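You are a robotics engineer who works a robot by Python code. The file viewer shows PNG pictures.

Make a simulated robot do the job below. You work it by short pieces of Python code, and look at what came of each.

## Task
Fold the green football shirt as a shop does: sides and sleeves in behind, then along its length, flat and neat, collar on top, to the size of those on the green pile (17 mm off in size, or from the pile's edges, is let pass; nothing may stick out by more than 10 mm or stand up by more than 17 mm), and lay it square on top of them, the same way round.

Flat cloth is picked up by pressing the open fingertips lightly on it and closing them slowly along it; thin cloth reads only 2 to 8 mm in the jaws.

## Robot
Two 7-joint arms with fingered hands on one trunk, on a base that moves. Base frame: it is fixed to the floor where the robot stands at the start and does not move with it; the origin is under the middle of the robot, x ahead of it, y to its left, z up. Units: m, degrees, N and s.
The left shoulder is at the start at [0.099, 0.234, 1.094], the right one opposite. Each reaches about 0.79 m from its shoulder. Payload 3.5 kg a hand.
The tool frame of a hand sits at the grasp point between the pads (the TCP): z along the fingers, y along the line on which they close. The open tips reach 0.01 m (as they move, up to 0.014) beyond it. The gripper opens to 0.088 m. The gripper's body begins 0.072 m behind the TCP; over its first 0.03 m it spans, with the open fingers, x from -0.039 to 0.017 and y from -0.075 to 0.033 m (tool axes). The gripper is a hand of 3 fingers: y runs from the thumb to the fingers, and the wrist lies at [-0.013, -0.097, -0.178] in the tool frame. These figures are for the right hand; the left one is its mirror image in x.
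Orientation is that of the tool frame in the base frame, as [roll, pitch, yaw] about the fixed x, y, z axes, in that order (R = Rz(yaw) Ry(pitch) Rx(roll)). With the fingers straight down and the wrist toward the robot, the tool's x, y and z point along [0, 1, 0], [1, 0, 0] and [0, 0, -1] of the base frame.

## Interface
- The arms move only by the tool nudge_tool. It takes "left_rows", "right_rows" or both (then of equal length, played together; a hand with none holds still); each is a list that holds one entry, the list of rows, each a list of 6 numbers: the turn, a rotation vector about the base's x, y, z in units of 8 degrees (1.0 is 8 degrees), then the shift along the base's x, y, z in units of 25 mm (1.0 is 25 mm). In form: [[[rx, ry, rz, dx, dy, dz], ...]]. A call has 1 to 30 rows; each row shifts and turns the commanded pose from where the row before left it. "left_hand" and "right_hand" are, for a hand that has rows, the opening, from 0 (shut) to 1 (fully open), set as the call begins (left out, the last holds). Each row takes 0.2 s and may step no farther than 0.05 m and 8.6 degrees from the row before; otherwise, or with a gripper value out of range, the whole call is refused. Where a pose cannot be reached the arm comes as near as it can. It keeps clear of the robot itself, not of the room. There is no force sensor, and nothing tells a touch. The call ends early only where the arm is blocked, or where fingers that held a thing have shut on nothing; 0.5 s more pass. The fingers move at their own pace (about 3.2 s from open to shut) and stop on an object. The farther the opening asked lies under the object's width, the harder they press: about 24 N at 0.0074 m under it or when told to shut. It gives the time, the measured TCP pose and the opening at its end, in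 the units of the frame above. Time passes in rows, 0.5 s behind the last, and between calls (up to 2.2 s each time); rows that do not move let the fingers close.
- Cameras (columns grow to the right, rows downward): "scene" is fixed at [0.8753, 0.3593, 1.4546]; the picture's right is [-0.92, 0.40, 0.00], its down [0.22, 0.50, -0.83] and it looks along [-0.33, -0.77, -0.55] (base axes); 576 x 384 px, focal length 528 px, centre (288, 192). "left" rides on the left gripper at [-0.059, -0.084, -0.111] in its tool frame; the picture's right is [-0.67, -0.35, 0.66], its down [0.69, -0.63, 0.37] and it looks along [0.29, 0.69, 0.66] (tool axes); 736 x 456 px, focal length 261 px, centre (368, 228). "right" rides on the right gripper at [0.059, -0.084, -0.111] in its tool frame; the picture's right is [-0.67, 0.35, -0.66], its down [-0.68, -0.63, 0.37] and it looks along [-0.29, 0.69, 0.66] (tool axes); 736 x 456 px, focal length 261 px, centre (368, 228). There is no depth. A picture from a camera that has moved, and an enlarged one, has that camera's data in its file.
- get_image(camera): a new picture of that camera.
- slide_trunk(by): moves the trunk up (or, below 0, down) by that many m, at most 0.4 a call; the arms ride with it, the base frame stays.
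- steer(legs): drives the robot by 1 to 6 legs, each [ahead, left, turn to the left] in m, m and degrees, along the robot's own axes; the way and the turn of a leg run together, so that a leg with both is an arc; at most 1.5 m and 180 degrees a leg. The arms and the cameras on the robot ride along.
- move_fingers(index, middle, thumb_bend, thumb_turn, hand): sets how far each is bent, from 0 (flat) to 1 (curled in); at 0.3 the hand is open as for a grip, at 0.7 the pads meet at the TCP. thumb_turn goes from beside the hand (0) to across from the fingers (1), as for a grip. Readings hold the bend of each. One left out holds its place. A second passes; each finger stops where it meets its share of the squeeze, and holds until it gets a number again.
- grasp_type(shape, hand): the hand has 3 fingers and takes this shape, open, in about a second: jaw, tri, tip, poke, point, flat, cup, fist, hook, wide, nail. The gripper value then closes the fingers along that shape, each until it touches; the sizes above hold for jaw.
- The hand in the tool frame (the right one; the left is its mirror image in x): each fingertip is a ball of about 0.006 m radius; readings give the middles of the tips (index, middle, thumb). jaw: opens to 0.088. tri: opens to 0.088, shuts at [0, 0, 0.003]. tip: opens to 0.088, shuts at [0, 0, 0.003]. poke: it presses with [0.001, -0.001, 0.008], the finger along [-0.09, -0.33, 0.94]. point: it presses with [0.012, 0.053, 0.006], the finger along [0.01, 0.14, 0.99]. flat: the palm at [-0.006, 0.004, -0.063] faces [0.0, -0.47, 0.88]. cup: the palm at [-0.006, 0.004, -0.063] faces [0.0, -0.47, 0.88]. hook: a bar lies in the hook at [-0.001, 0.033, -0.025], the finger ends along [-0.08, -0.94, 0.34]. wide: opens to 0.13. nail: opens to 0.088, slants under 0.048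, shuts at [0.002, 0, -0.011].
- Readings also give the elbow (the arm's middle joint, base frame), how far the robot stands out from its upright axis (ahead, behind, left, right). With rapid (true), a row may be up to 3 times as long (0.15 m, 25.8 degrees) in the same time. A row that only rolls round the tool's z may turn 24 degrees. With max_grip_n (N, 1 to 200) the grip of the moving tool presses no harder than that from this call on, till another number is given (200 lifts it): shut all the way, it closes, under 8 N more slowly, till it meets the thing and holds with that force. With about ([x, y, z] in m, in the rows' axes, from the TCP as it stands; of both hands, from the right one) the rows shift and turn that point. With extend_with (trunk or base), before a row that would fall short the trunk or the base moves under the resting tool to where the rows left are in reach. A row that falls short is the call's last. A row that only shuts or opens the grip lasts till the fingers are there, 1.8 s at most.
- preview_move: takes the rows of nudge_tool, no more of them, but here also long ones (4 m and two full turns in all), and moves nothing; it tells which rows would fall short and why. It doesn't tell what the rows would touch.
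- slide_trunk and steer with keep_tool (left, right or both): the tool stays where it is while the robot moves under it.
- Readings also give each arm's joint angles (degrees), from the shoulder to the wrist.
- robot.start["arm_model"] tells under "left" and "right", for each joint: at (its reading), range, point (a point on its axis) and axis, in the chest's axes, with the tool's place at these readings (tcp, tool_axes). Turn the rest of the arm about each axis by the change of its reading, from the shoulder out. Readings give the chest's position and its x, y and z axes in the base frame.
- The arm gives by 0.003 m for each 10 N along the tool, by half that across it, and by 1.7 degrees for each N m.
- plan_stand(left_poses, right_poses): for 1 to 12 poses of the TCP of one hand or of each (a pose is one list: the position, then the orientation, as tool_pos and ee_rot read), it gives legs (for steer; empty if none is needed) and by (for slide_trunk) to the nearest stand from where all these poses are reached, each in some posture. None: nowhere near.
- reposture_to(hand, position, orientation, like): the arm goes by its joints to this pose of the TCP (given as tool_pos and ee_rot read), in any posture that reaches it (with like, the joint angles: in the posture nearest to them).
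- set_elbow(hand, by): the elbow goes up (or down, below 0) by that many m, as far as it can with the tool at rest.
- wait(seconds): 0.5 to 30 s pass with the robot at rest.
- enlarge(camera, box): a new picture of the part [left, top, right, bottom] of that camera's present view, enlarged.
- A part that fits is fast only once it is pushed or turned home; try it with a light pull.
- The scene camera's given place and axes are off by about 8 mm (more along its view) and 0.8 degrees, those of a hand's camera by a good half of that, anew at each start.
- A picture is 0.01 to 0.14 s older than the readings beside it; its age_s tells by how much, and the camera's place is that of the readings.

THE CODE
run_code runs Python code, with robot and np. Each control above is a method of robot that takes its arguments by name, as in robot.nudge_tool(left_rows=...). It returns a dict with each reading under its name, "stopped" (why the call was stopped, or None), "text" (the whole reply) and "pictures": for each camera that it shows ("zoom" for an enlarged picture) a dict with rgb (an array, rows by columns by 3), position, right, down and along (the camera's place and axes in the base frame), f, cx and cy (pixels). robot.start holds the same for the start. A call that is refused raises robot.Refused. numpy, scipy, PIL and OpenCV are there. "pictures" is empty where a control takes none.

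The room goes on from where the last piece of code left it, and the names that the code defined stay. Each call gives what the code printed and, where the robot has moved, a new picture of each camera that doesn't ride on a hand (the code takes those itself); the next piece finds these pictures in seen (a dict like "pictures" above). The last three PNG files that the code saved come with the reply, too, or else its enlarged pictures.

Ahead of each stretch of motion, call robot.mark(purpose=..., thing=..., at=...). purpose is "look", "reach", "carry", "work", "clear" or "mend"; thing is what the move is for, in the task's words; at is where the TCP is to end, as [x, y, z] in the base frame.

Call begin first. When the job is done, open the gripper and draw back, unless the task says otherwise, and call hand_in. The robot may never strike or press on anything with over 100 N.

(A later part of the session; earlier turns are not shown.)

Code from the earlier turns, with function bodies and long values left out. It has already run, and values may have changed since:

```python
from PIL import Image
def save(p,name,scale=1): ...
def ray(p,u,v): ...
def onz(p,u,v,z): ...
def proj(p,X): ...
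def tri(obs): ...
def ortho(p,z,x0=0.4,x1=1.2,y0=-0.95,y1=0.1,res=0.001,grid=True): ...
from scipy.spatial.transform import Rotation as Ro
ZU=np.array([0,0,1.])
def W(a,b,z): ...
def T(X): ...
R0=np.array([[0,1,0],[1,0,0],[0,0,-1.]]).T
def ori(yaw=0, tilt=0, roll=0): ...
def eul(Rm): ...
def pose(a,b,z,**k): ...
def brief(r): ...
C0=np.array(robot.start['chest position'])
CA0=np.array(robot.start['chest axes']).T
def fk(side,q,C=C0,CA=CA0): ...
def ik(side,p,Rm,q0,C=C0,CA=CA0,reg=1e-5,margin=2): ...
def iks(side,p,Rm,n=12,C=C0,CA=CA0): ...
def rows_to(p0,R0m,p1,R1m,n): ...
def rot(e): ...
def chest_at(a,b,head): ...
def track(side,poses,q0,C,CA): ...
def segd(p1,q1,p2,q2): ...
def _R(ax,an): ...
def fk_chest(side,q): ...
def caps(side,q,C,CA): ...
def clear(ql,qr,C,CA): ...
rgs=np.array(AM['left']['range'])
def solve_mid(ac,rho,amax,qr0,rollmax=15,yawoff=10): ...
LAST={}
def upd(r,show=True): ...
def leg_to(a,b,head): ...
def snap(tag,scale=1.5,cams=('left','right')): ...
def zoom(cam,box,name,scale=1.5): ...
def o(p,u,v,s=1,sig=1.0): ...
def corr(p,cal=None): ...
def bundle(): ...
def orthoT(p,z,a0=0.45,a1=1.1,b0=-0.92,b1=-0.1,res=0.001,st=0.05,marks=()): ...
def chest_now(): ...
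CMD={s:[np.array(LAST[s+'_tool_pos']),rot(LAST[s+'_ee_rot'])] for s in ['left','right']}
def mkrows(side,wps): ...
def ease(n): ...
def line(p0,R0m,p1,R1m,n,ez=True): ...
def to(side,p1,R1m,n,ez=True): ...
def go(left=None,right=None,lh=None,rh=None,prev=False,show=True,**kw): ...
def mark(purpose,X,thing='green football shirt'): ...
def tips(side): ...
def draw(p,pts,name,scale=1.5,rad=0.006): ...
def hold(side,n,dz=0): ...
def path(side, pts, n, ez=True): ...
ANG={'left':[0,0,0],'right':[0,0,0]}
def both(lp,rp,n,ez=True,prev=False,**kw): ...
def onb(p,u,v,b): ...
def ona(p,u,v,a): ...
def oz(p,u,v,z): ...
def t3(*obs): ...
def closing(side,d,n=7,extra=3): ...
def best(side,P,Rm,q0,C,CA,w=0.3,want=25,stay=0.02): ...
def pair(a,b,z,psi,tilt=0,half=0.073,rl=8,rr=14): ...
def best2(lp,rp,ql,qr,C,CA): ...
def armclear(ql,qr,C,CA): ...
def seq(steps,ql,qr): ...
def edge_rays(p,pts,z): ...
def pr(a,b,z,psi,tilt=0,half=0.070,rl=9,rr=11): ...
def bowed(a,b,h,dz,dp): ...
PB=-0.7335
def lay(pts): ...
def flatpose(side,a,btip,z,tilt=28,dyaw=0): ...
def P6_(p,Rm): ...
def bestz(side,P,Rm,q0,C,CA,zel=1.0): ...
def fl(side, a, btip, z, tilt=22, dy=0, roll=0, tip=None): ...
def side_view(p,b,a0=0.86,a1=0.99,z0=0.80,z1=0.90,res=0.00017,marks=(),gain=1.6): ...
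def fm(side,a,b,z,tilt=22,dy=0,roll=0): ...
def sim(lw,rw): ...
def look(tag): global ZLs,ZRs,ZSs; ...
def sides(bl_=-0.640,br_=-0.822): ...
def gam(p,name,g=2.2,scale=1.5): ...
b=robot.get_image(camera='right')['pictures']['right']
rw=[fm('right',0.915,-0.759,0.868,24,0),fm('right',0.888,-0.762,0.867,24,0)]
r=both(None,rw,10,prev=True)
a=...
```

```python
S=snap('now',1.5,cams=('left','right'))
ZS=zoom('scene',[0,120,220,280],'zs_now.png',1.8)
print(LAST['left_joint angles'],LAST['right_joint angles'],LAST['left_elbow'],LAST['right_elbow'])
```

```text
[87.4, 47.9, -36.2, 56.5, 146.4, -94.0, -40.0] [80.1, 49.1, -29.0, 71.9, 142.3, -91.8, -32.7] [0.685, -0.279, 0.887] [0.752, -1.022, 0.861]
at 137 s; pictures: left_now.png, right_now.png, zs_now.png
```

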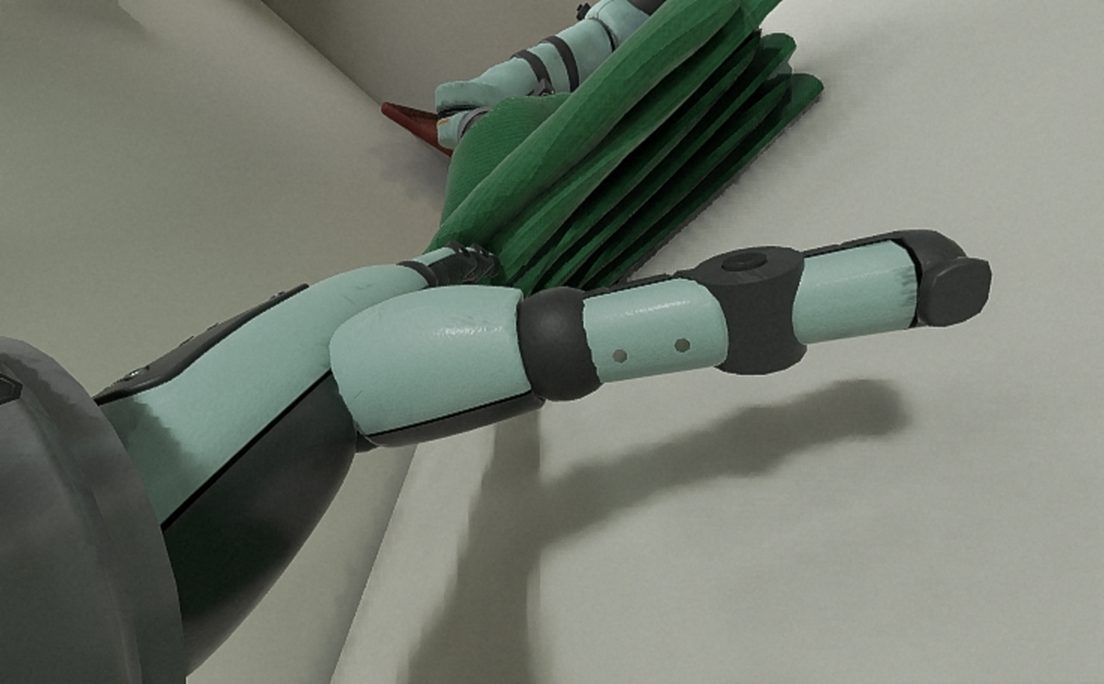

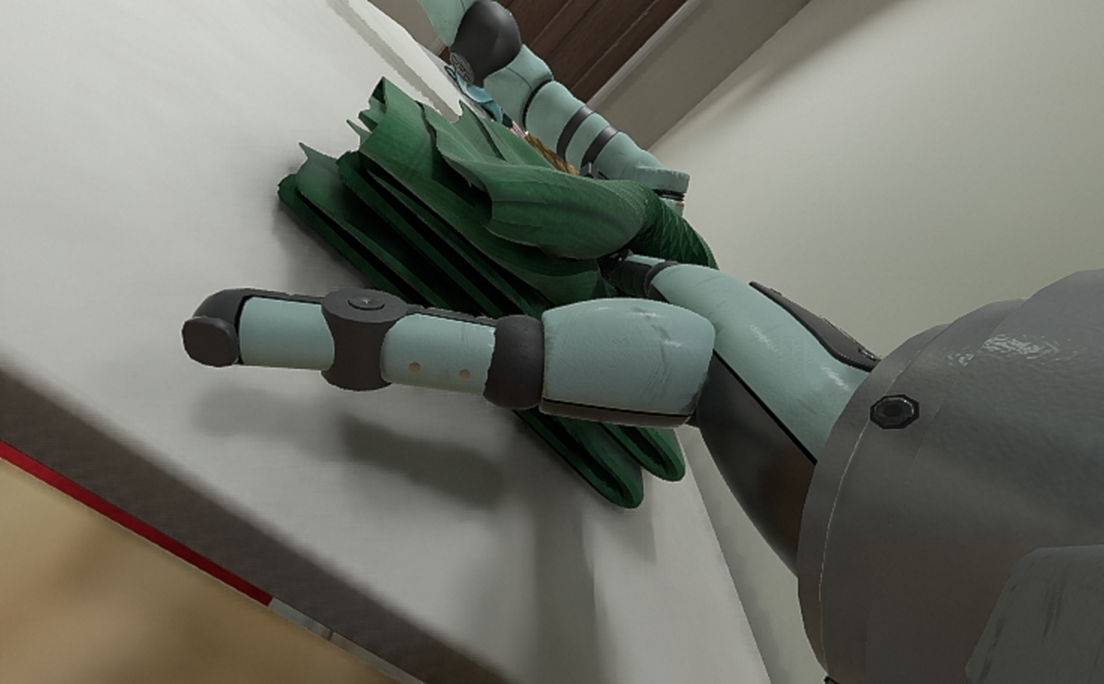

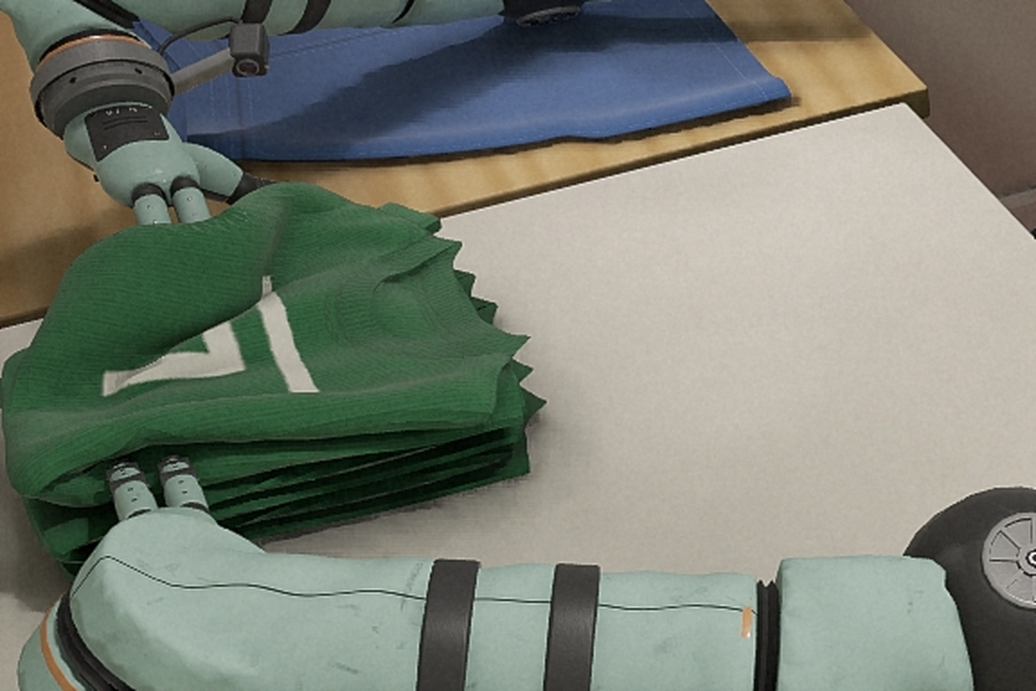

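```python
rw=[fm('right',0.939,-0.757,0.869,24),fm('right',0.934,-0.806,0.8575,23),fm('right',0.930,-0.850,0.856,22)]
lw=[fm('left',0.931,-0.650,0.855,22),fm('left',0.930,-0.635,0.854,22),fm('left',0.930,-0.615,0.856,22)]
print(np.round(rw,3),np.round(lw,3))
sim(lw,rw)
both(lw,rw,16,prev=True)
```

```text
[[ 0.93  -0.831  0.818 24.    90.     0.   ]
 [ 0.925 -0.881  0.807 23.    90.     0.   ]
 [ 0.921 -0.926  0.807 22.    90.     0.   ]] [[  0.921  -0.575   0.808  22.    -90.      0.   ]
 [  0.92   -0.56    0.807  22.    -90.      0.   ]
 [  0.92   -0.54    0.809  22.    -90.      0.   ]]
   left 0.0 [89, 47, -37, 51, 149, -99, -41] elbow [ 0.656 -0.362  0.892]
   left 0.0 [89, 48, -36, 51, 150, -101, -42] elbow [ 0.653 -0.356  0.892]
   left 0.0 [89, 49, -36, 49, 152, -104, -42] elbow [ 0.651 -0.35   0.896]
   right 0.0 [91, 41, -31, 48, 144, -100, -39] elbow [ 0.665 -1.046  0.889]
   right 0.0 [88, 45, -30, 47, 148, -105, -41] elbow [ 0.656 -1.07   0.887]
   right 0.0 [88, 48, -29, 44, 151, -111, -41] elbow [ 0.65  -1.086  0.894]
every row is in reach
left fingertips at the last pose, as now bent (base frame): [[0.973, -0.5, 0.858], [0.993, -0.507, 0.857], [0.891, -0.375, 0.831]]
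right fingertips at the last pose, as now bent (base frame): [[1.003, -0.75, 0.857], [1.021, -0.739, 0.856], [0.956, -0.891, 0.823]]
at 137 s; pictures: scene
```

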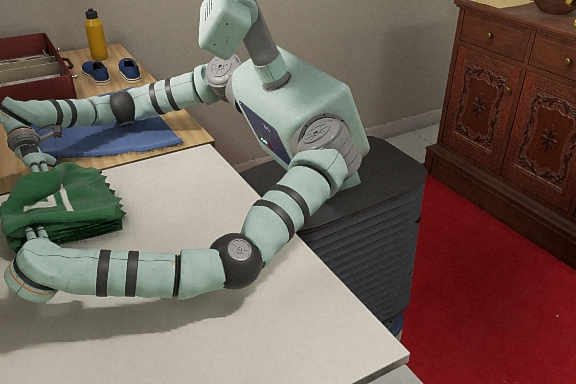

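```python
mark('mend',W(*rw[-1][:3]))
both(lw,rw,16)
print(LAST['left_elbow'],LAST['right_elbow'])
S=snap('out',1.5)
ZS=zoom('scene',[0,120,220,280],'zs_out.png',1.8)
```

```text
t 140.6 stopped None base [0.3066, -0.6906, 6.7]
  left tcp(abz) [ 0.9202 -0.539   0.8086] [158.0, 0.1, 6.5] w 0.1373 q [86.4, 46.9, -27.4, 50.0, 147.3, -107.4, -38.5]
     tips [[-0.01, 0.0805, -0.0206], [0.0089, 0.0892, -0.016], [-0.0789, -0.0525, -0.0464]] bend [0.0, 0.0, 0.02, 0.26]
  right tcp(abz) [ 0.9213 -0.9271  0.8067] [157.6, -0.1, -173.6] w 0.1373 q [86.2, 47.3, -24.1, 45.6, 148.5, -113.0, -39.0]
     tips [[0.0091, 0.081, -0.021], [-0.0093, 0.0888, -0.0165], [0.0725, -0.0568, -0.0397]] bend [0.0, 0.0, 0.08, 0.37]
   left measured - commanded (mm) [-0.2  0.5  0. ] deg [-0.   0.1 -0. ]
   right measured - commanded (mm) [-0.  -0.9 -0.5] deg [ 0.4  0.1 -0.1]
[0.684, -0.279, 0.884] [0.766, -1.006, 0.886]
at 141 s; pictures: scene, left_out.png, right_out.png, zs_out.png
```

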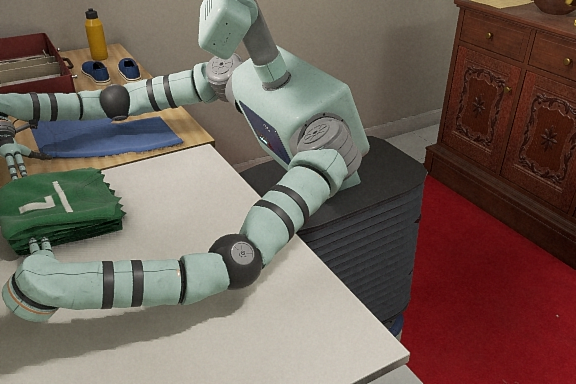

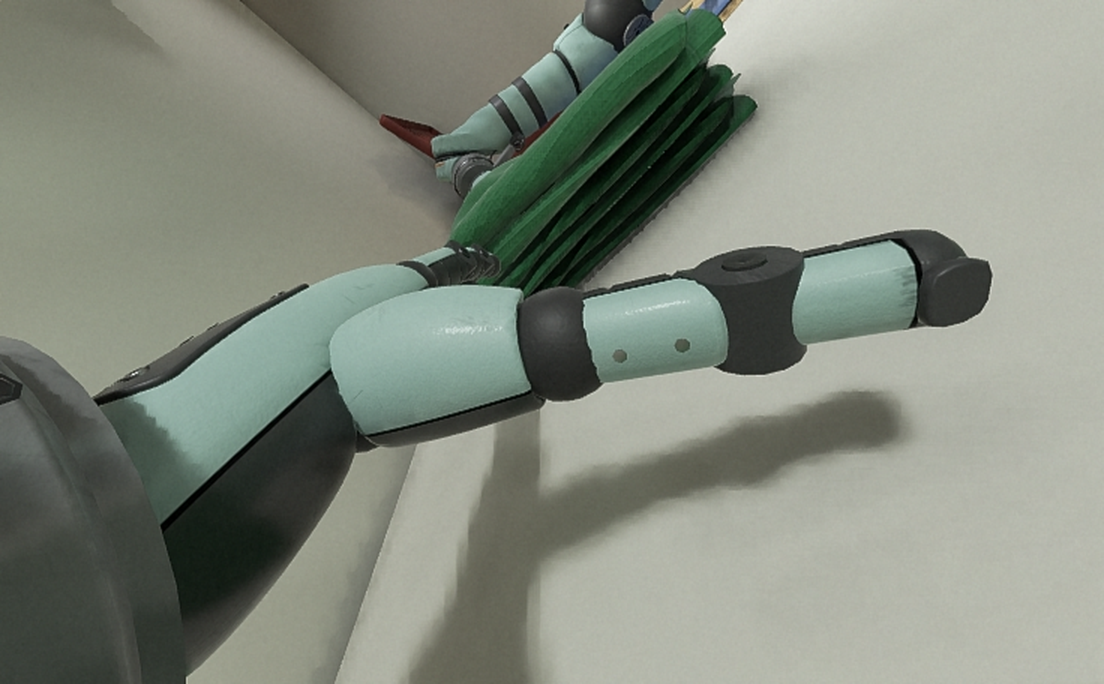

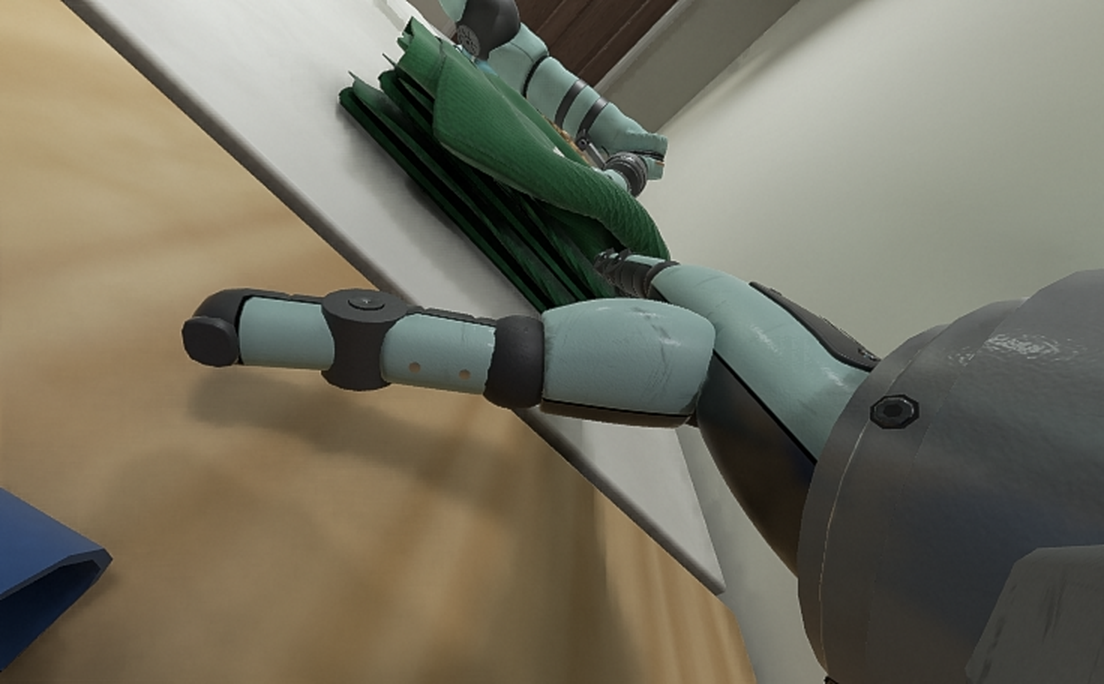

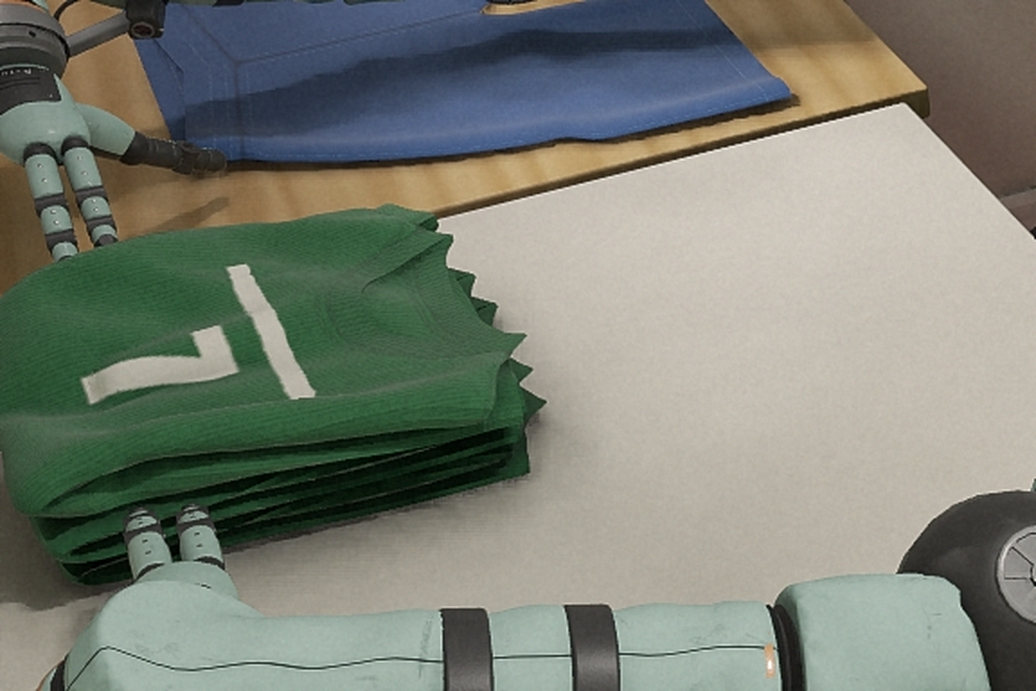

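```python
print(LAST['stands out'],LAST['chest position'],LAST['trunk travel left (down, up)'])
ZR=zoom('right',[256,40,476,215],'zr_out.png',1.3)
ZS2=zoom('scene',[0,140,80,200],'zs_out2.png',1.5)
```

```text
[0.76, 0.25, 0.44, 0.44] [0.4034, -0.6775, 0.958] [-0.055, 0.399]
at 141 s; pictures: zr_out.png, zs_out2.png
```

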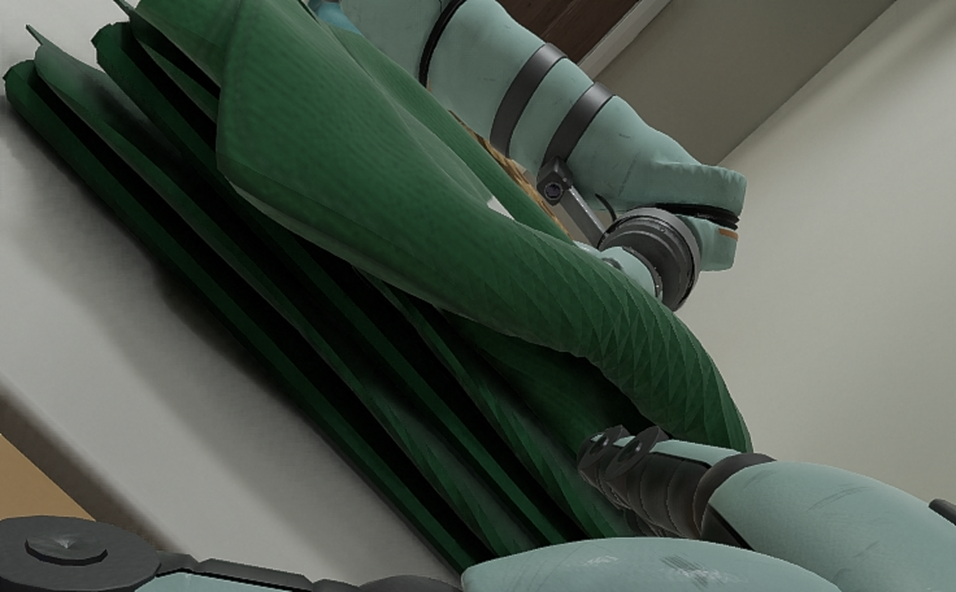

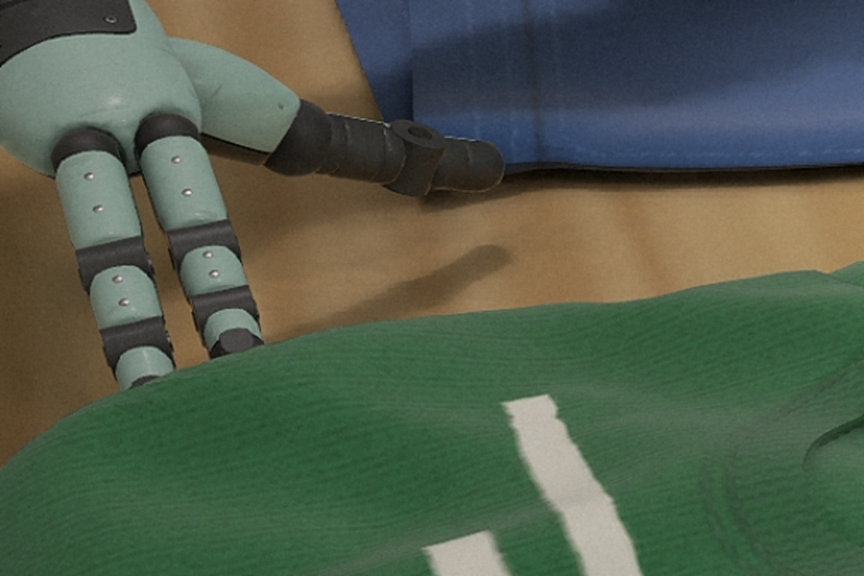

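```python
print(T(C0),CA0, rgs)
def ch(a,b,head=0,dz=0):
    C,CA=chest_at(a,b,head); return C+dz*ZU,CA
qn=[68,70,-55,130,80,-98,105]
bc=-0.375
def P(a,b,z,tilt=0,yaw=0,roll=0): return (a,b,z,tilt,yaw,roll)
for base in [(0.16,-0.29,0,0),(0.2,-0.29,0,0),(0.18,-0.2,-20,0),(0.18,-0.45,20,0)]:
    print(base); c=ch(*base)
    seq([('pick',c,P(0.85,bc+0.235,0.81,15,-90),P(0.535,bc+0.15,0.81,0,90)),
         ('top',c,P(0.85,bc+0.085,0.96,0,-90),P(0.535,bc+0.085,0.88,10,90)),
         ('end',c,P(0.85,bc-0.065,0.82,-20,-90),P(0.535,bc+0.02,0.82,25,90))],qn,qn)
```

```text
[ 0.0375 -0.0052  1.0882] [[ 0.9756  0.      0.2196]
 [ 0.0002  1.     -0.0008]
 [-0.2196  0.0008  0.9756]] [[ -66.  170.]
 [ -23.  147.]
 [-147.  147.]
 [   2.  144.]
 [-164.  164.]
 [-164.  164.]
 [-172.  172.]]
(0.16, -0.29, 0, 0)
pick     L 0.023 [89, 27, -92, 11, -45, 91, 51] R 0.000 [72, 34, -67, 114, 87, -69, 19] clear 0.158 elb [ 0.55 -0.03  1.03] [ 0.52 -0.61  0.97]
top      L 0.022 [108, 15, -82, 11, -73, 92, 79] R 0.000 [67, 51, -54, 126, 99, -64, 9] clear 0.160 elb [ 0.55 -0.12  1.12] [ 0.49 -0.69  0.99]
end      L 0.083 [104, -5, -91, 11, -78, 65, 104] R 0.000 [46, 64, -51, 123, 116, -41, -38] clear 0.114 elb [ 0.52 -0.21  1.06] [ 0.4  -0.76  0.97]
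(0.2, -0.29, 0, 0)
pick     L 0.000 [94, 34, -118, 28, -17, 85, 49] R 0.000 [67, 32, -64, 121, 82, -77, 27] clear 0.196 elb [0.59 0.   1.05] [ 0.55 -0.61  0.94]
top      L 0.000 [116, 21, -118, 29, -32, 83, 81] R 0.000 [50, 38, -38, 134, 97, -88, 20] clear 0.202 elb [ 0.59 -0.1   1.15] [ 0.49 -0.66  0.9 ]
end      L 0.058 [103, -7, -84, 11, -88, 71, 104] R 0.000 [23, 47, -26, 130, 105, -67, -23] clear 0.137 elb [ 0.55 -0.22  1.06] [ 0.37 -0.73  0.87]
(0.18, -0.2, -20, 0)
pick     L 0.000 [53, 52, -25, 63, 131, -83, -46] R 0.000 [75, 26, -68, 107, 100, -72, -1] clear 0.232 elb [0.6  0.11 0.96] [ 0.43 -0.59  0.97]
top      L 0.000 [86, 42, -41, 57, 122, -95, -13] R 0.000 [71, 41, -55, 115, 116, -72, -11] clear 0.231 elb [ 0.65 -0.01  1.06] [ 0.39 -0.65  0.98]
end      L 0.043 [98, 7, -67, 11, 114, -75, -28] R 0.000 [51, 46, -46, 107, 131, -71, -43] clear 0.153 elb [ 0.59 -0.2   1.06] [ 0.31 -0.68  0.92]
(0.18, -0.45, 20, 0)
pick     L 0.086 [94, 19, -103, 11, -36, 86, 45] R 0.000 [80, 31, -73, 110, 73, -66, 46] clear 0.108 elb [ 0.48 -0.11  1.03] [ 0.64 -0.6   1.  ]
top      L 0.058 [112, 9, -94, 11, -58, 91, 66] R 0.000 [76, 49, -65, 130, 72, -62, 48] clear 0.116 elb [ 0.49 -0.2   1.12] [ 0.64 -0.69  1.02]
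end      L 0.084 [106, -12, -95, 11, -73, 68, 89] R 0.000 [48, 62, -61, 136, 47, -32, 30] clear 0.100 elb [ 0.48 -0.29  1.06] [ 0.57 -0.8   0.96]
at 141 s; pictures: none, as the robot has not moved
```

```python
for base in [(0.2,-0.29,0,0),(0.2,-0.27,-10,0)]:
    print(base); c=ch(*base)
    seq([('pick',c,P(0.81,bc+0.235,0.81,15,-80),P(0.52,bc+0.15,0.81,0,90)),
         ('top',c,P(0.81,bc+0.085,0.96,0,-80),P(0.52,bc+0.085,0.88,10,90)),
         ('end',c,P(0.81,bc-0.065,0.82,-15,-75),P(0.52,bc+0.02,0.82,25,90))],qn,qn)
print(LAST['left_shape'],LAST['right_shape'])
mark('mend',np.array(LAST['right_tool_pos'])+0.11*ZU)
r=upd(robot.slide_trunk(by=0.11)); print(r['text'])
```

```text
(0.2, -0.29, 0, 0)
pick     L 0.000 [98, 53, -113, 67, -12, 51, 66] R 0.000 [67, 32, -66, 124, 80, -77, 31] clear 0.217 elb [0.57 0.08 1.1 ] [ 0.55 -0.61  0.94]
top      L 0.000 [121, 37, -112, 64, -38, 55, 111] R 0.000 [52, 41, -41, 137, 95, -85, 22] clear 0.195 elb [ 0.58 -0.03  1.2 ] [ 0.5  -0.67  0.91]
end      L 0.020 [105, -8, -104, 11, -66, 68, 120] R 0.000 [22, 49, -27, 133, 103, -65, -22] clear 0.135 elb [ 0.55 -0.22  1.06] [ 0.36 -0.74  0.87]
(0.2, -0.27, -10, 0)
pick     L 0.000 [59, 65, -52, 81, 140, -57, -50] R 0.000 [74, 27, -71, 117, 85, -71, 21] clear 0.217 elb [0.55 0.14 1.01] [ 0.51 -0.61  0.96]
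top      L 0.000 [90, 50, -59, 79, 124, -78, -3] R 0.000 [62, 39, -50, 129, 99, -77, 13] clear 0.195 elb [0.63 0.03 1.09] [ 0.47 -0.68  0.94]
end      L 0.000 [97, 7, -70, 26, 114, -76, -8] R 0.000 [32, 41, -33, 125, 110, -73, -24] clear 0.153 elb [ 0.6  -0.2   1.05] [ 0.33 -0.71  0.86]
fingers fingers
t 142.5 stopped None base [0.3066, -0.6907, 6.7]
  left tcp(abz) [ 0.908  -0.5396  0.9813] [157.9, -4.7, 6.2] w 0.1373 q [90.7, 34.3, -16.1, 21.8, 136.3, -118.5, -46.5]
     tips [[-0.01, 0.0805, -0.0206], [0.0089, 0.0892, -0.016], [-0.0789, -0.0525, -0.0464]] bend [0.0, 0.0, 0.02, 0.26]
  right tcp(abz) [ 0.9068 -0.9271  0.9902] [158.2, 5.7, -173.4] w 0.1373 q [95.8, 35.3, -13.8, 10.9, 134.9, -123.3, -50.8]
     tips [[0.0091, 0.081, -0.021], [-0.0093, 0.0888, -0.0165], [0.0725, -0.0568, -0.0397]] bend [0.0, 0.0, 0.08, 0.37]
time: 142.5
left_tool_pos: [0.9632, -0.4333, 0.9813]
left_ee_rot: [157.9, -4.7, 6.2]
left_gripper_width: 0.1373
left_shape: fingers
left_bend: [0.0, 0.0, 0.02, 0.26]
left_fingertips: [[-0.01, 0.0805, -0.0206], [0.0089, 0.0892, -0.016], [-0.0789, -0.0525, -0.0464]]
left_joint angles: [90.7, 34.3, -16.1, 21.8, 136.3, -118.5, -46.5]
left_elbow: [0.665, -0.344, 1.079]
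right_tool_pos: [1.0059, -0.8185, 0.9902]
right_ee_rot: [158.2, 5.7, -173.4]
right_gripper_width: 0.1373
right_shape: fingers
right_bend: [0.0, 0.0, 0.08, 0.37]
right_fingertips: [[0.0091, 0.081, -0.021], [-0.0093, 0.0888, -0.0165], [0.0725, -0.0568, -0.0397]]
right_joint angles: [95.8, 35.3, -13.8, 10.9, 134.9, -123.3, -50.8]
right_elbow: [0.734, -0.942, 1.107]
trunk travel left (down, up): [-0.165, 0.289]
robot x, y, heading: [0.3066, -0.6907, 6.7]
stands out: [0.74, 0.25, 0.39, 0.42]
chest position: [0.3493, -0.6839, 1.0865]
chest axes: [[0.9683, 0.1098, -0.2245], [-0.1127, 0.9936, 0.0001], [0.2231, 0.0251, 0.9745]]
the left hand was carried 0.012 m aside
the right hand was carried 0.014 m aside
at 143 s; pictures: scene
```

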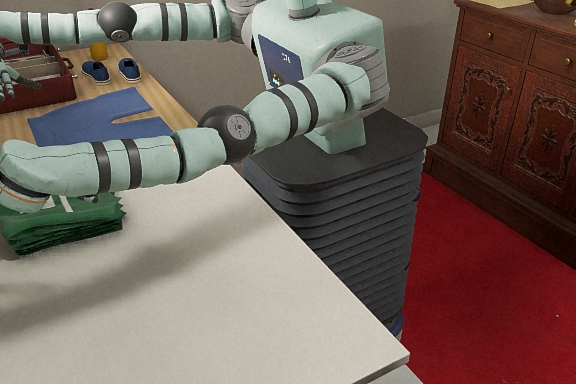

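```python
def angs(Rm):
    M=Ro.from_euler('z',-6.5,degrees=True).as_matrix()@Rm@R0.T
    y,p,r=Ro.from_matrix(M).as_euler('ZYX',degrees=True); return [-p,y,r]
def sync():
    for s in ['left','right']:
        CMD[s]=[np.array(LAST[s+'_tool_pos'],float),rot(LAST[s+'_ee_rot'])]; ANG[s]=angs(CMD[s][1])
    print({s:np.round(ANG[s],1) for s in ANG},{s:np.round(T(CMD[s][0]),4) for s in CMD})
sync()
lw=[(0.83,-0.575,0.975,22,-50,-4),(0.765,PB+0.085,0.935,25,0,-8)]
rw=[(0.83,-0.89,0.98,22,50,4),(0.765,PB-0.085,0.935,25,0,8)]
sim(lw,rw)
both(lw,rw,16,prev=True)
```

```text
{'left': array([ 22. , -92.2,   5.1]), 'right': array([21.7, 92.4, -6.1])} {'left': array([ 0.908 , -0.5396,  0.9813]), 'right': array([ 0.9068, -0.9271,  0.9902])}
   left 0.0 [55, 35, -2, 98, 96, -94, 14] elbow [ 0.546 -0.354  0.918]
   left 0.0 [42, 6, -18, 127, 28, -114, 67] elbow [ 0.484 -0.486  0.823]
   right 0.115 [100, 32, -14, 3, 123, -113, -29] elbow [ 0.628 -0.995  1.124]
   right 0.228 [112, 2, -34, 3, 65, -99, 56] elbow [ 0.602 -0.823  1.135]
every row is in reach
left fingertips at the last pose, as now bent (base frame): [[0.896, -0.558, 0.991], [0.905, -0.539, 0.988], [0.769, -0.637, 0.965]]
right fingertips at the last pose, as now bent (base frame): [[0.913, -0.712, 0.993], [0.925, -0.729, 0.99], [0.771, -0.668, 0.959]]
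at 143 s; pictures: scene
```

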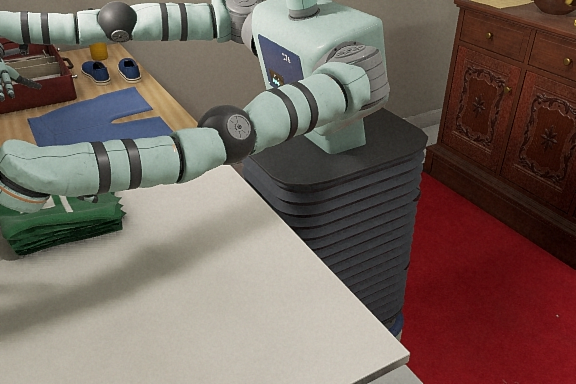

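```python
C,CA=chest_now()
tl=(0.765,PB+0.085,0.945,25,0,-8); tr=(0.765,PB-0.085,0.945,25,0,8)
Q={}
for s,x in [('left',tl),('right',tr)]:
    q,e=bestz(s,W(*x[:3]),ori(tilt=x[3],yaw=x[4],roll=x[5]),qn,C,CA,zel=1.03); Q[s]=q
    print(s,np.round(q),e,T(fk(s,q,C,CA)[2][3]))
    q0=np.array(LAST[s+'_joint angles'])
    for t in np.linspace(0,1,7):
        p,Rm,pts=fk(s,q0+t*(q-q0),C,CA); print('   ',np.round(T(p),3),np.round(angs(Rm)),np.round(T(pts[3]),3))
    # posture at the pinch
    x2=(0.775,x[1]-np.sign(x[1]-PB)*0.015,0.862,25,0,x[5])
    q2,e=ik(s,W(*x2[:3]),ori(tilt=x2[3],yaw=x2[4],roll=x2[5]),q,C,CA,reg=2e-5); print('  pinch',np.round(q2),e,T(fk(s,q2,C,CA)[2][3]))
```

```text
left [  77.   52.  -60.  129.   54. -107.  123.] 1.3370126077616643e-05 [ 0.5822 -0.3266  1.0297]
    [ 0.906 -0.539  0.98 ] [ 22. -92.   5.] [ 0.625 -0.416  1.078]
    [ 0.898 -0.525  0.975] [  1. -75.  -3.] [ 0.621 -0.401  1.069]
    [ 0.89  -0.523  0.972] [-14. -55.   2.] [ 0.615 -0.386  1.06 ]
    [ 0.88  -0.535  0.966] [-14. -32.  13.] [ 0.609 -0.371  1.052]
    [ 0.861 -0.563  0.958] [ -2. -17.  18.] [ 0.601 -0.357  1.044]
    [ 0.826 -0.603  0.949] [14. -8. 11.] [ 0.592 -0.342  1.036]
    [ 0.765 -0.649  0.945] [25.  0. -8.] [ 0.582 -0.327  1.03 ]
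  pinch [ 71.  46. -69. 122.  38. -99. 124.] 5.097484736822311e-06 [ 0.5778 -0.3413  0.9868]
right [  73.   57.  -57.  132.   53. -102.  119.] 1.9150644677020627e-05 [ 0.5619 -1.1382  1.0295]
    [ 0.905 -0.927  0.99 ] [22. 92. -6.] [ 0.625 -1.019  1.107]
    [ 0.906 -0.955  0.99 ] [ 1. 73.  3.] [ 0.62  -1.039  1.092]
    [ 0.903 -0.965  0.991] [-14.  51.  -3.] [ 0.613 -1.06   1.077]
    [ 0.896 -0.954  0.987] [-13.  28. -15.] [ 0.603 -1.08   1.063]
    [ 0.878 -0.922  0.975] [ -0.  13. -19.] [ 0.592 -1.1    1.05 ]
    [ 0.838 -0.873  0.959] [ 15.   6. -11.] [ 0.578 -1.119  1.039]
    [ 0.765 -0.818  0.945] [25.  0.  8.] [ 0.562 -1.138  1.029]
  pinch [ 67.  51. -65. 124.  36. -95. 120.] 5.198255572390055e-06 [ 0.5583 -1.1228  0.9838]
at 143 s; pictures: none, as the robot has not moved
```

```python
mark('mend',W(*tl[:3]))
upd(robot.grasp_type(shape='jaw',hand='left'),False)
upd(robot.reposture_to(hand='left',position=[float(v) for v in W(*tl[:3])],orientation=[float(v) for v in eul(ori(tilt=tl[3],yaw=tl[4],roll=tl[5]))],like=[float(v) for v in Q['left']]),False)
mark('mend',W(*tr[:3]))
upd(robot.grasp_type(shape='jaw',hand='right'),False)
r=upd(robot.reposture_to(hand='right',position=[float(v) for v in W(*tr[:3])],orientation=[float(v) for v in eul(ori(tilt=tr[3],yaw=tr[4],roll=tr[5]))],like=[float(v) for v in Q['right']]))
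sync(); print(LAST['left_elbow'],LAST['right_elbow'])
S=snap('sh',1.5)
ZS=zoom('scene',[0,120,220,280],'zs_sh.png',1.8)
```

```text
t 150.9 stopped None base [0.3066, -0.6906, 6.7]
  left tcp(abz) [ 0.7654 -0.6483  0.9452] [154.9, 7.2, 93.3] w 0.0806 q [76.6, 51.5, -60.3, 129.0, 53.7, -106.8, 122.9]
     tips [[-0.005, 0.0484, 0.0021], [0.0098, 0.0507, 0.0036], [0.0001, -0.0502, 0.0007]] bend [0.31, 0.3, 0.34, 0.97]
  right tcp(abz) [ 0.7646 -0.8187  0.9447] [154.9, -7.3, 99.9] w 0.0826 q [70.5, 55.6, -54.5, 131.4, 52.1, -103.1, 117.1]
     tips [[0.0051, 0.0502, 0.0015], [-0.0094, 0.05, 0.0028], [-0.0002, -0.0502, 0.0015]] bend [0.3, 0.3, 0.34, 0.97]
{'left': array([24.9,  0.2, -7.9]), 'right': array([24.9, -0. ,  8.1])} {'left': array([ 0.7654, -0.6483,  0.9452]), 'right': array([ 0.7646, -0.8187,  0.9447])}
[0.612, -0.259, 1.03] [0.682, -1.066, 1.018]
at 152 s; pictures: scene, left_sh.png, right_sh.png, zs_sh.png
```

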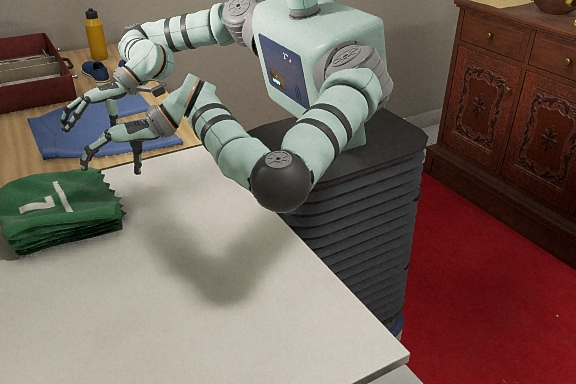

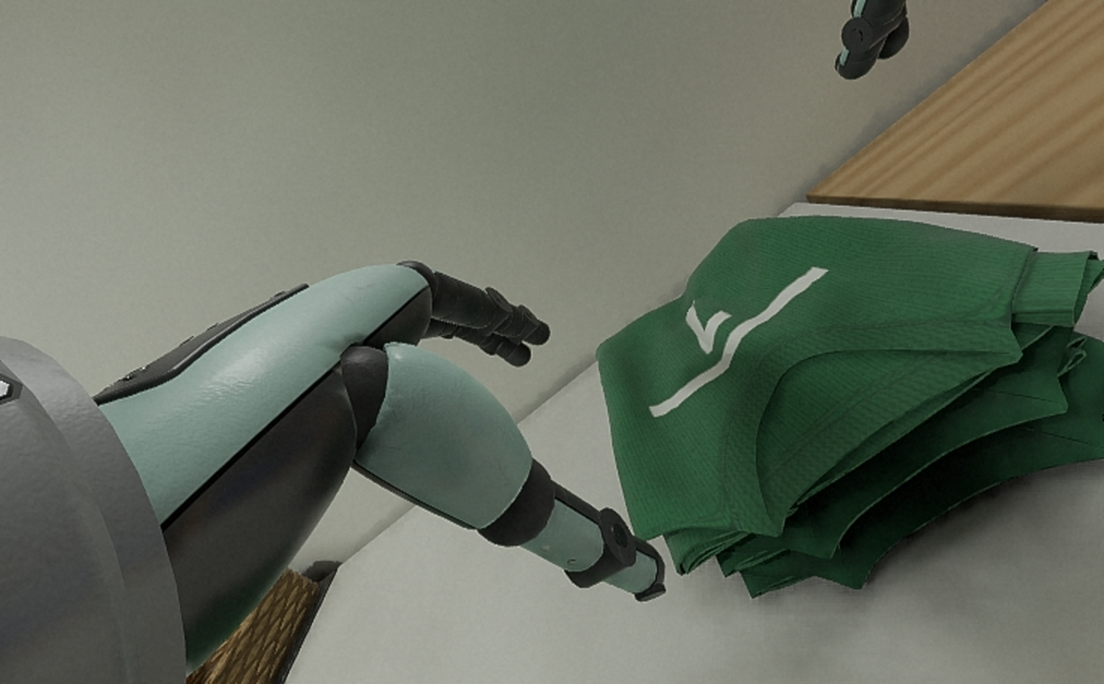

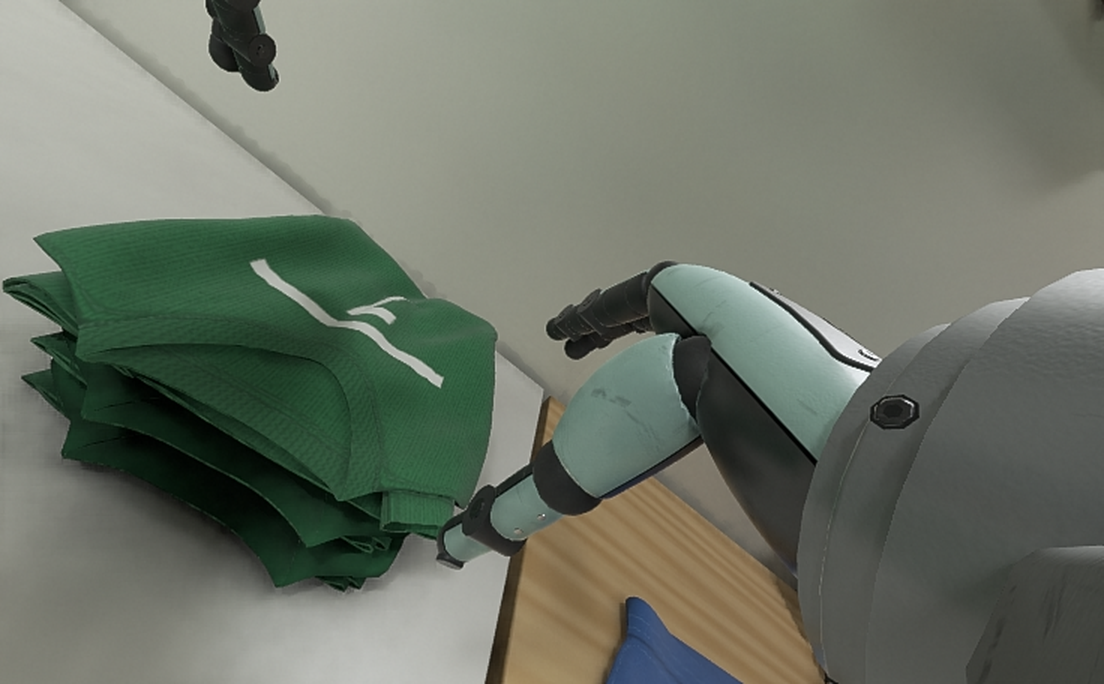

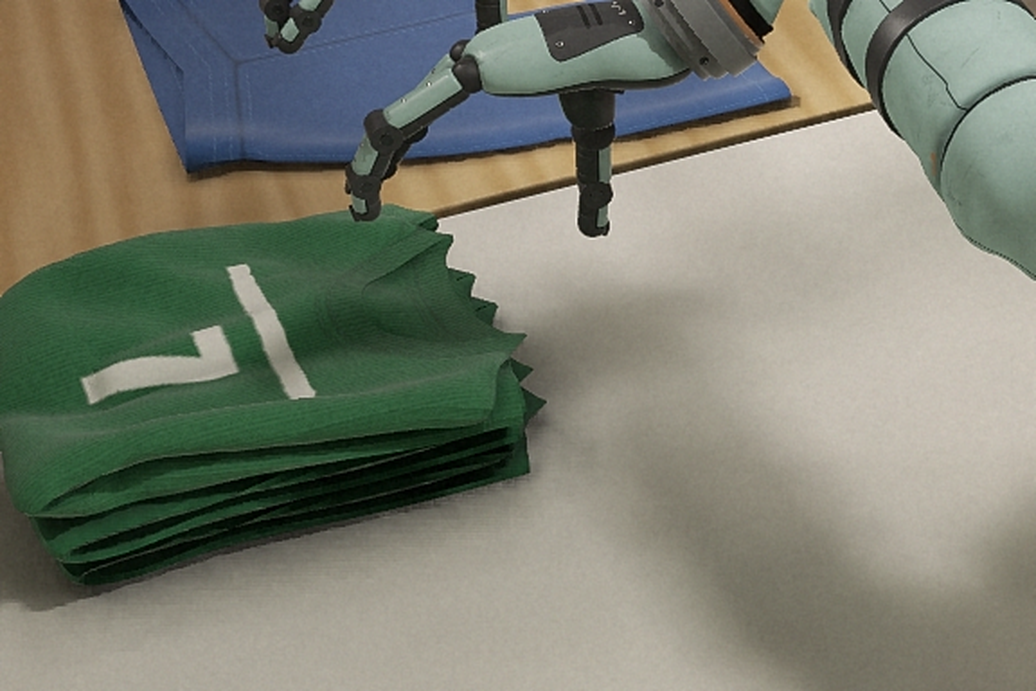

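```python
ZL=zoom('left',[390,120,736,420],'zl_sh.png',1.6)
ZR=zoom('right',[0,120,346,420],'zr_sh.png',1.6)
print(ZL['rgb'].shape,ZR['rgb'].shape)
```

```text
(456, 736, 3) (456, 736, 3)
at 155 s; pictures: zl_sh.png, zr_sh.png
```

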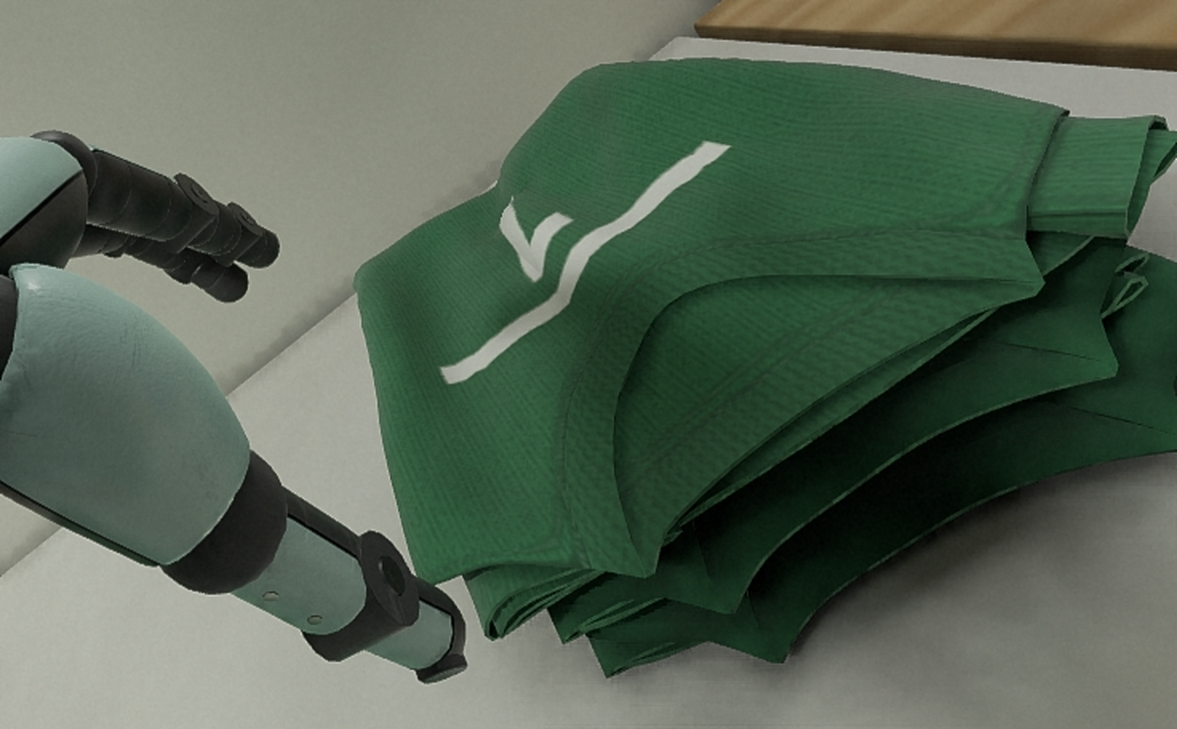

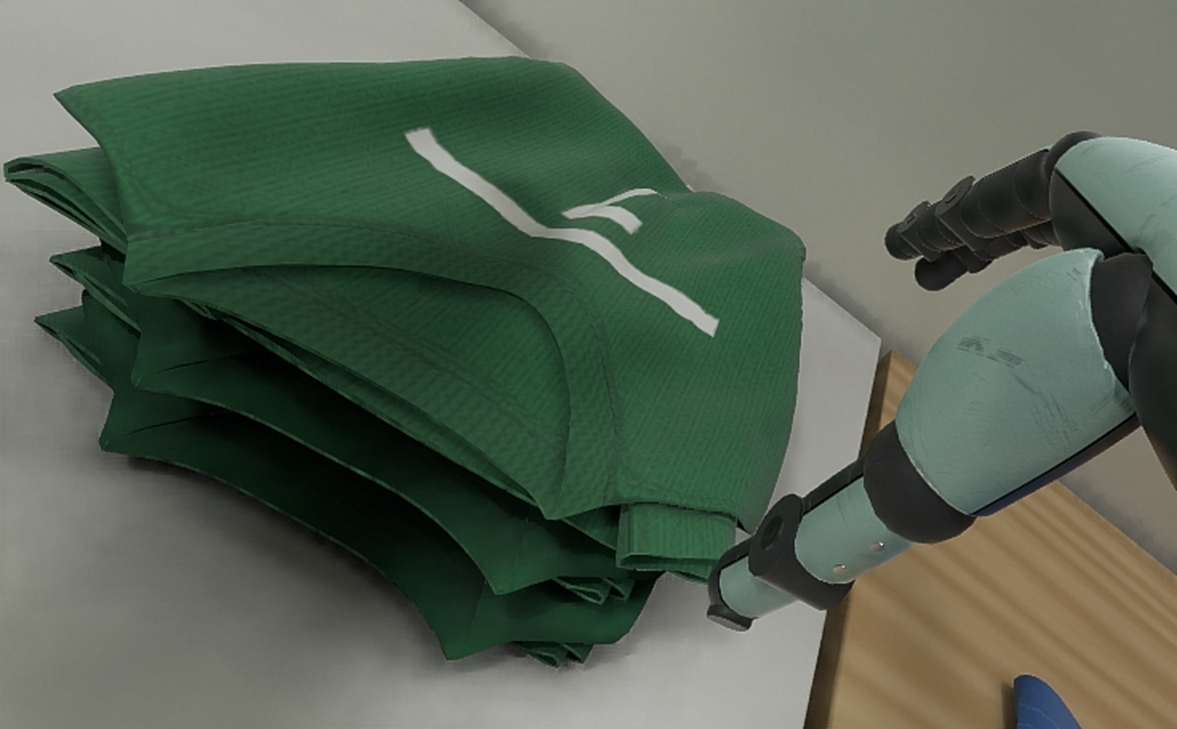

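```python
def st(pl,ul,vl,pr_,ur,vr,s=1.6):
    X,res=t3((pl,ul/s,vl/s),(pr_,ur/s,vr/s)); return np.round(X,4),np.round(res,1).tolist()
pts={'L collar pt':(650,577,128,288),'R collar pt':(1040,294,546,517),'L shoulder corner':(433,585,55,95),'L hem corner':(492,638,5,172),
'L collar/shoulder':(575,570,126,245),'R collar/shoulder':(1027,232,618,504),'R hemflap corner':(1127,235,617,566),'bar L':(449,383,406,135),'bar R':(729,147,713,336),
'pile1 L collar':(735,612,131,386),'pile1 R collar':(1116,375,497,594),'R shoulder corner':(1067,111,748,530),'R hemflap outer':(1150,117,733,550)}
for k,(a,b,c,d) in pts.items(): print(k,*st(ZL,a,b,ZR,c,d))
im=np.hstack([orthoT(ZL,0.863,0.72,0.87,-0.87,-0.60,0.0005,0.02),orthoT(ZR,0.863,0.72,0.87,-0.87,-0.60,0.0005,0.02)])
Image.fromarray(im).save('o.png')
```

```text
L collar pt [ 0.7521 -0.6786  0.8542] [[0.9, 1.3], [1.7, -0.9]]
R collar pt [ 0.7596 -0.7828  0.8543] [[1.0, 0.7], [0.6, -0.7]]
L shoulder corner [ 0.7774 -0.6281  0.8617] [[0.5, 0.9], [1.2, -0.6]]
L hem corner [ 0.7683 -0.6321  0.8429] [[0.7, 1.4], [1.9, -0.9]]
L collar/shoulder [ 0.767  -0.6631  0.8477] [[2.6, 3.9], [5.0, -2.9]]
R collar/shoulder [ 0.7742 -0.7969  0.8545] [[-0.5, -0.4], [-0.3, 0.4]]
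R hemflap corner [ 0.7645 -0.8073  0.8474] [[2.7, 1.8], [1.4, -1.8]]
bar L [ 0.848  -0.6615  0.8606] [[0.6, 0.8], [0.9, -0.7]]
bar R [ 0.857  -0.7906  0.8637] [[0.5, 0.5], [0.4, -0.4]]
pile1 L collar [ 0.7497 -0.6886  0.8304] [[1.6, 2.1], [2.6, -1.6]]
pile1 R collar [ 0.7536 -0.7861  0.8274] [[1.8, 1.3], [1.1, -1.2]]
R shoulder corner [ 0.8035 -0.8414  0.8455] [[1.9, 1.3], [0.9, -1.3]]
R hemflap outer [ 0.7817 -0.8349  0.8554] [[-2.4, -1.6], [-1.2, 1.5]]
at 155 s; pictures: o.png
```

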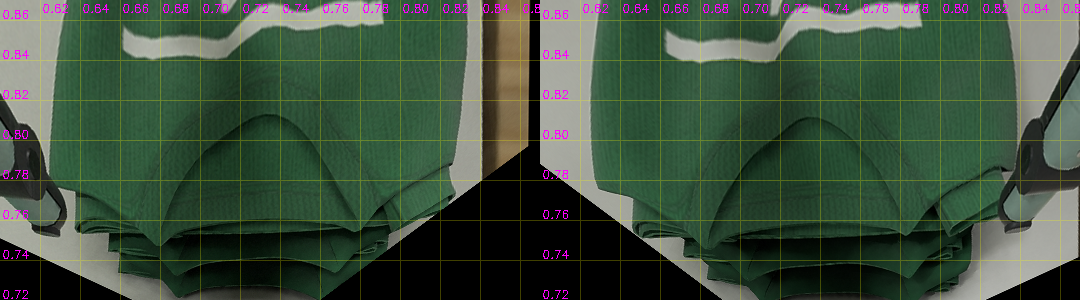

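```python
from scipy.ndimage import gaussian_filter, uniform_filter
import matplotlib; matplotlib.use('Agg')
def hmap(p1,p2,a0,a1,b0,b1,zs,res=0.0004,win=0.014,offs=(-2,-1,0,1,2)):
    def g(p,z):
        im=orthoT(p,z,a0,a1,b0,b1,res,0).astype(np.float32); m=(im.sum(2)>0)
        y=im@np.array([0.2,0.6,0.2],np.float32); y=gaussian_filter(y,0.8)-gaussian_filter(y,5); return y*m
    k=win/res/3; out=[]
    for z in zs:
        x,y=g(p1,z),g(p2,z); best_=None
        vx=gaussian_filter(x*x,k)
        for o in offs:
            yy=np.roll(y,o,0); c=gaussian_filter(x*yy,k)/np.sqrt(vx*gaussian_filter(yy*yy,k)+1e-3)
            best_=c if best_ is None else np.maximum(best_,c)
        out.append(best_)
    out=np.array(out); return np.array(zs)[out.argmax(0)],out.max(0),out
l1=zoom('left',[400,230,560,380],'zl1.png',1.5); r1=zoom('right',[0,130,160,250],'zr1.png',1.5)
l2=zoom('left',[590,130,736,250],'zl2.png',1.5); r2=zoom('right',[190,230,350,380],'zr2.png',1.5)
zs=np.arange(0.846,0.876,0.0005)
for nm,(p1,p2,b0,b1) in {'left':(l1,r1,-0.69,-0.62),'right':(l2,r2,-0.85,-0.78)}.items():
    Z,Cc,_=hmap(p1,p2,0.76,0.85,b0,b1,zs)
    print(nm,'cols b',np.round(np.arange(b1-0.01,b0,-0.01),3))
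    for a in np.arange(0.84,0.765,-0.01):
        i=int((0.85-a)/0.0004); print(round(a,2),' '.join('%.4f(%.2f)'%(Z[i,int((b1-b)/0.0004)],Cc[i,int((b1-b)/0.0004)]) for b in np.arange(b1-0.01,b0+0.001,-0.01)))
```

```text
Traceback (most recent call last):
  File "code92", line 2, in <module>
    import matplotlib; matplotlib.use('Agg')
    ^^^^^^^^^^^^^^^^^
ModuleNotFoundError: No module named 'matplotlib'
at 155 s; pictures: none, as the robot has not moved
```

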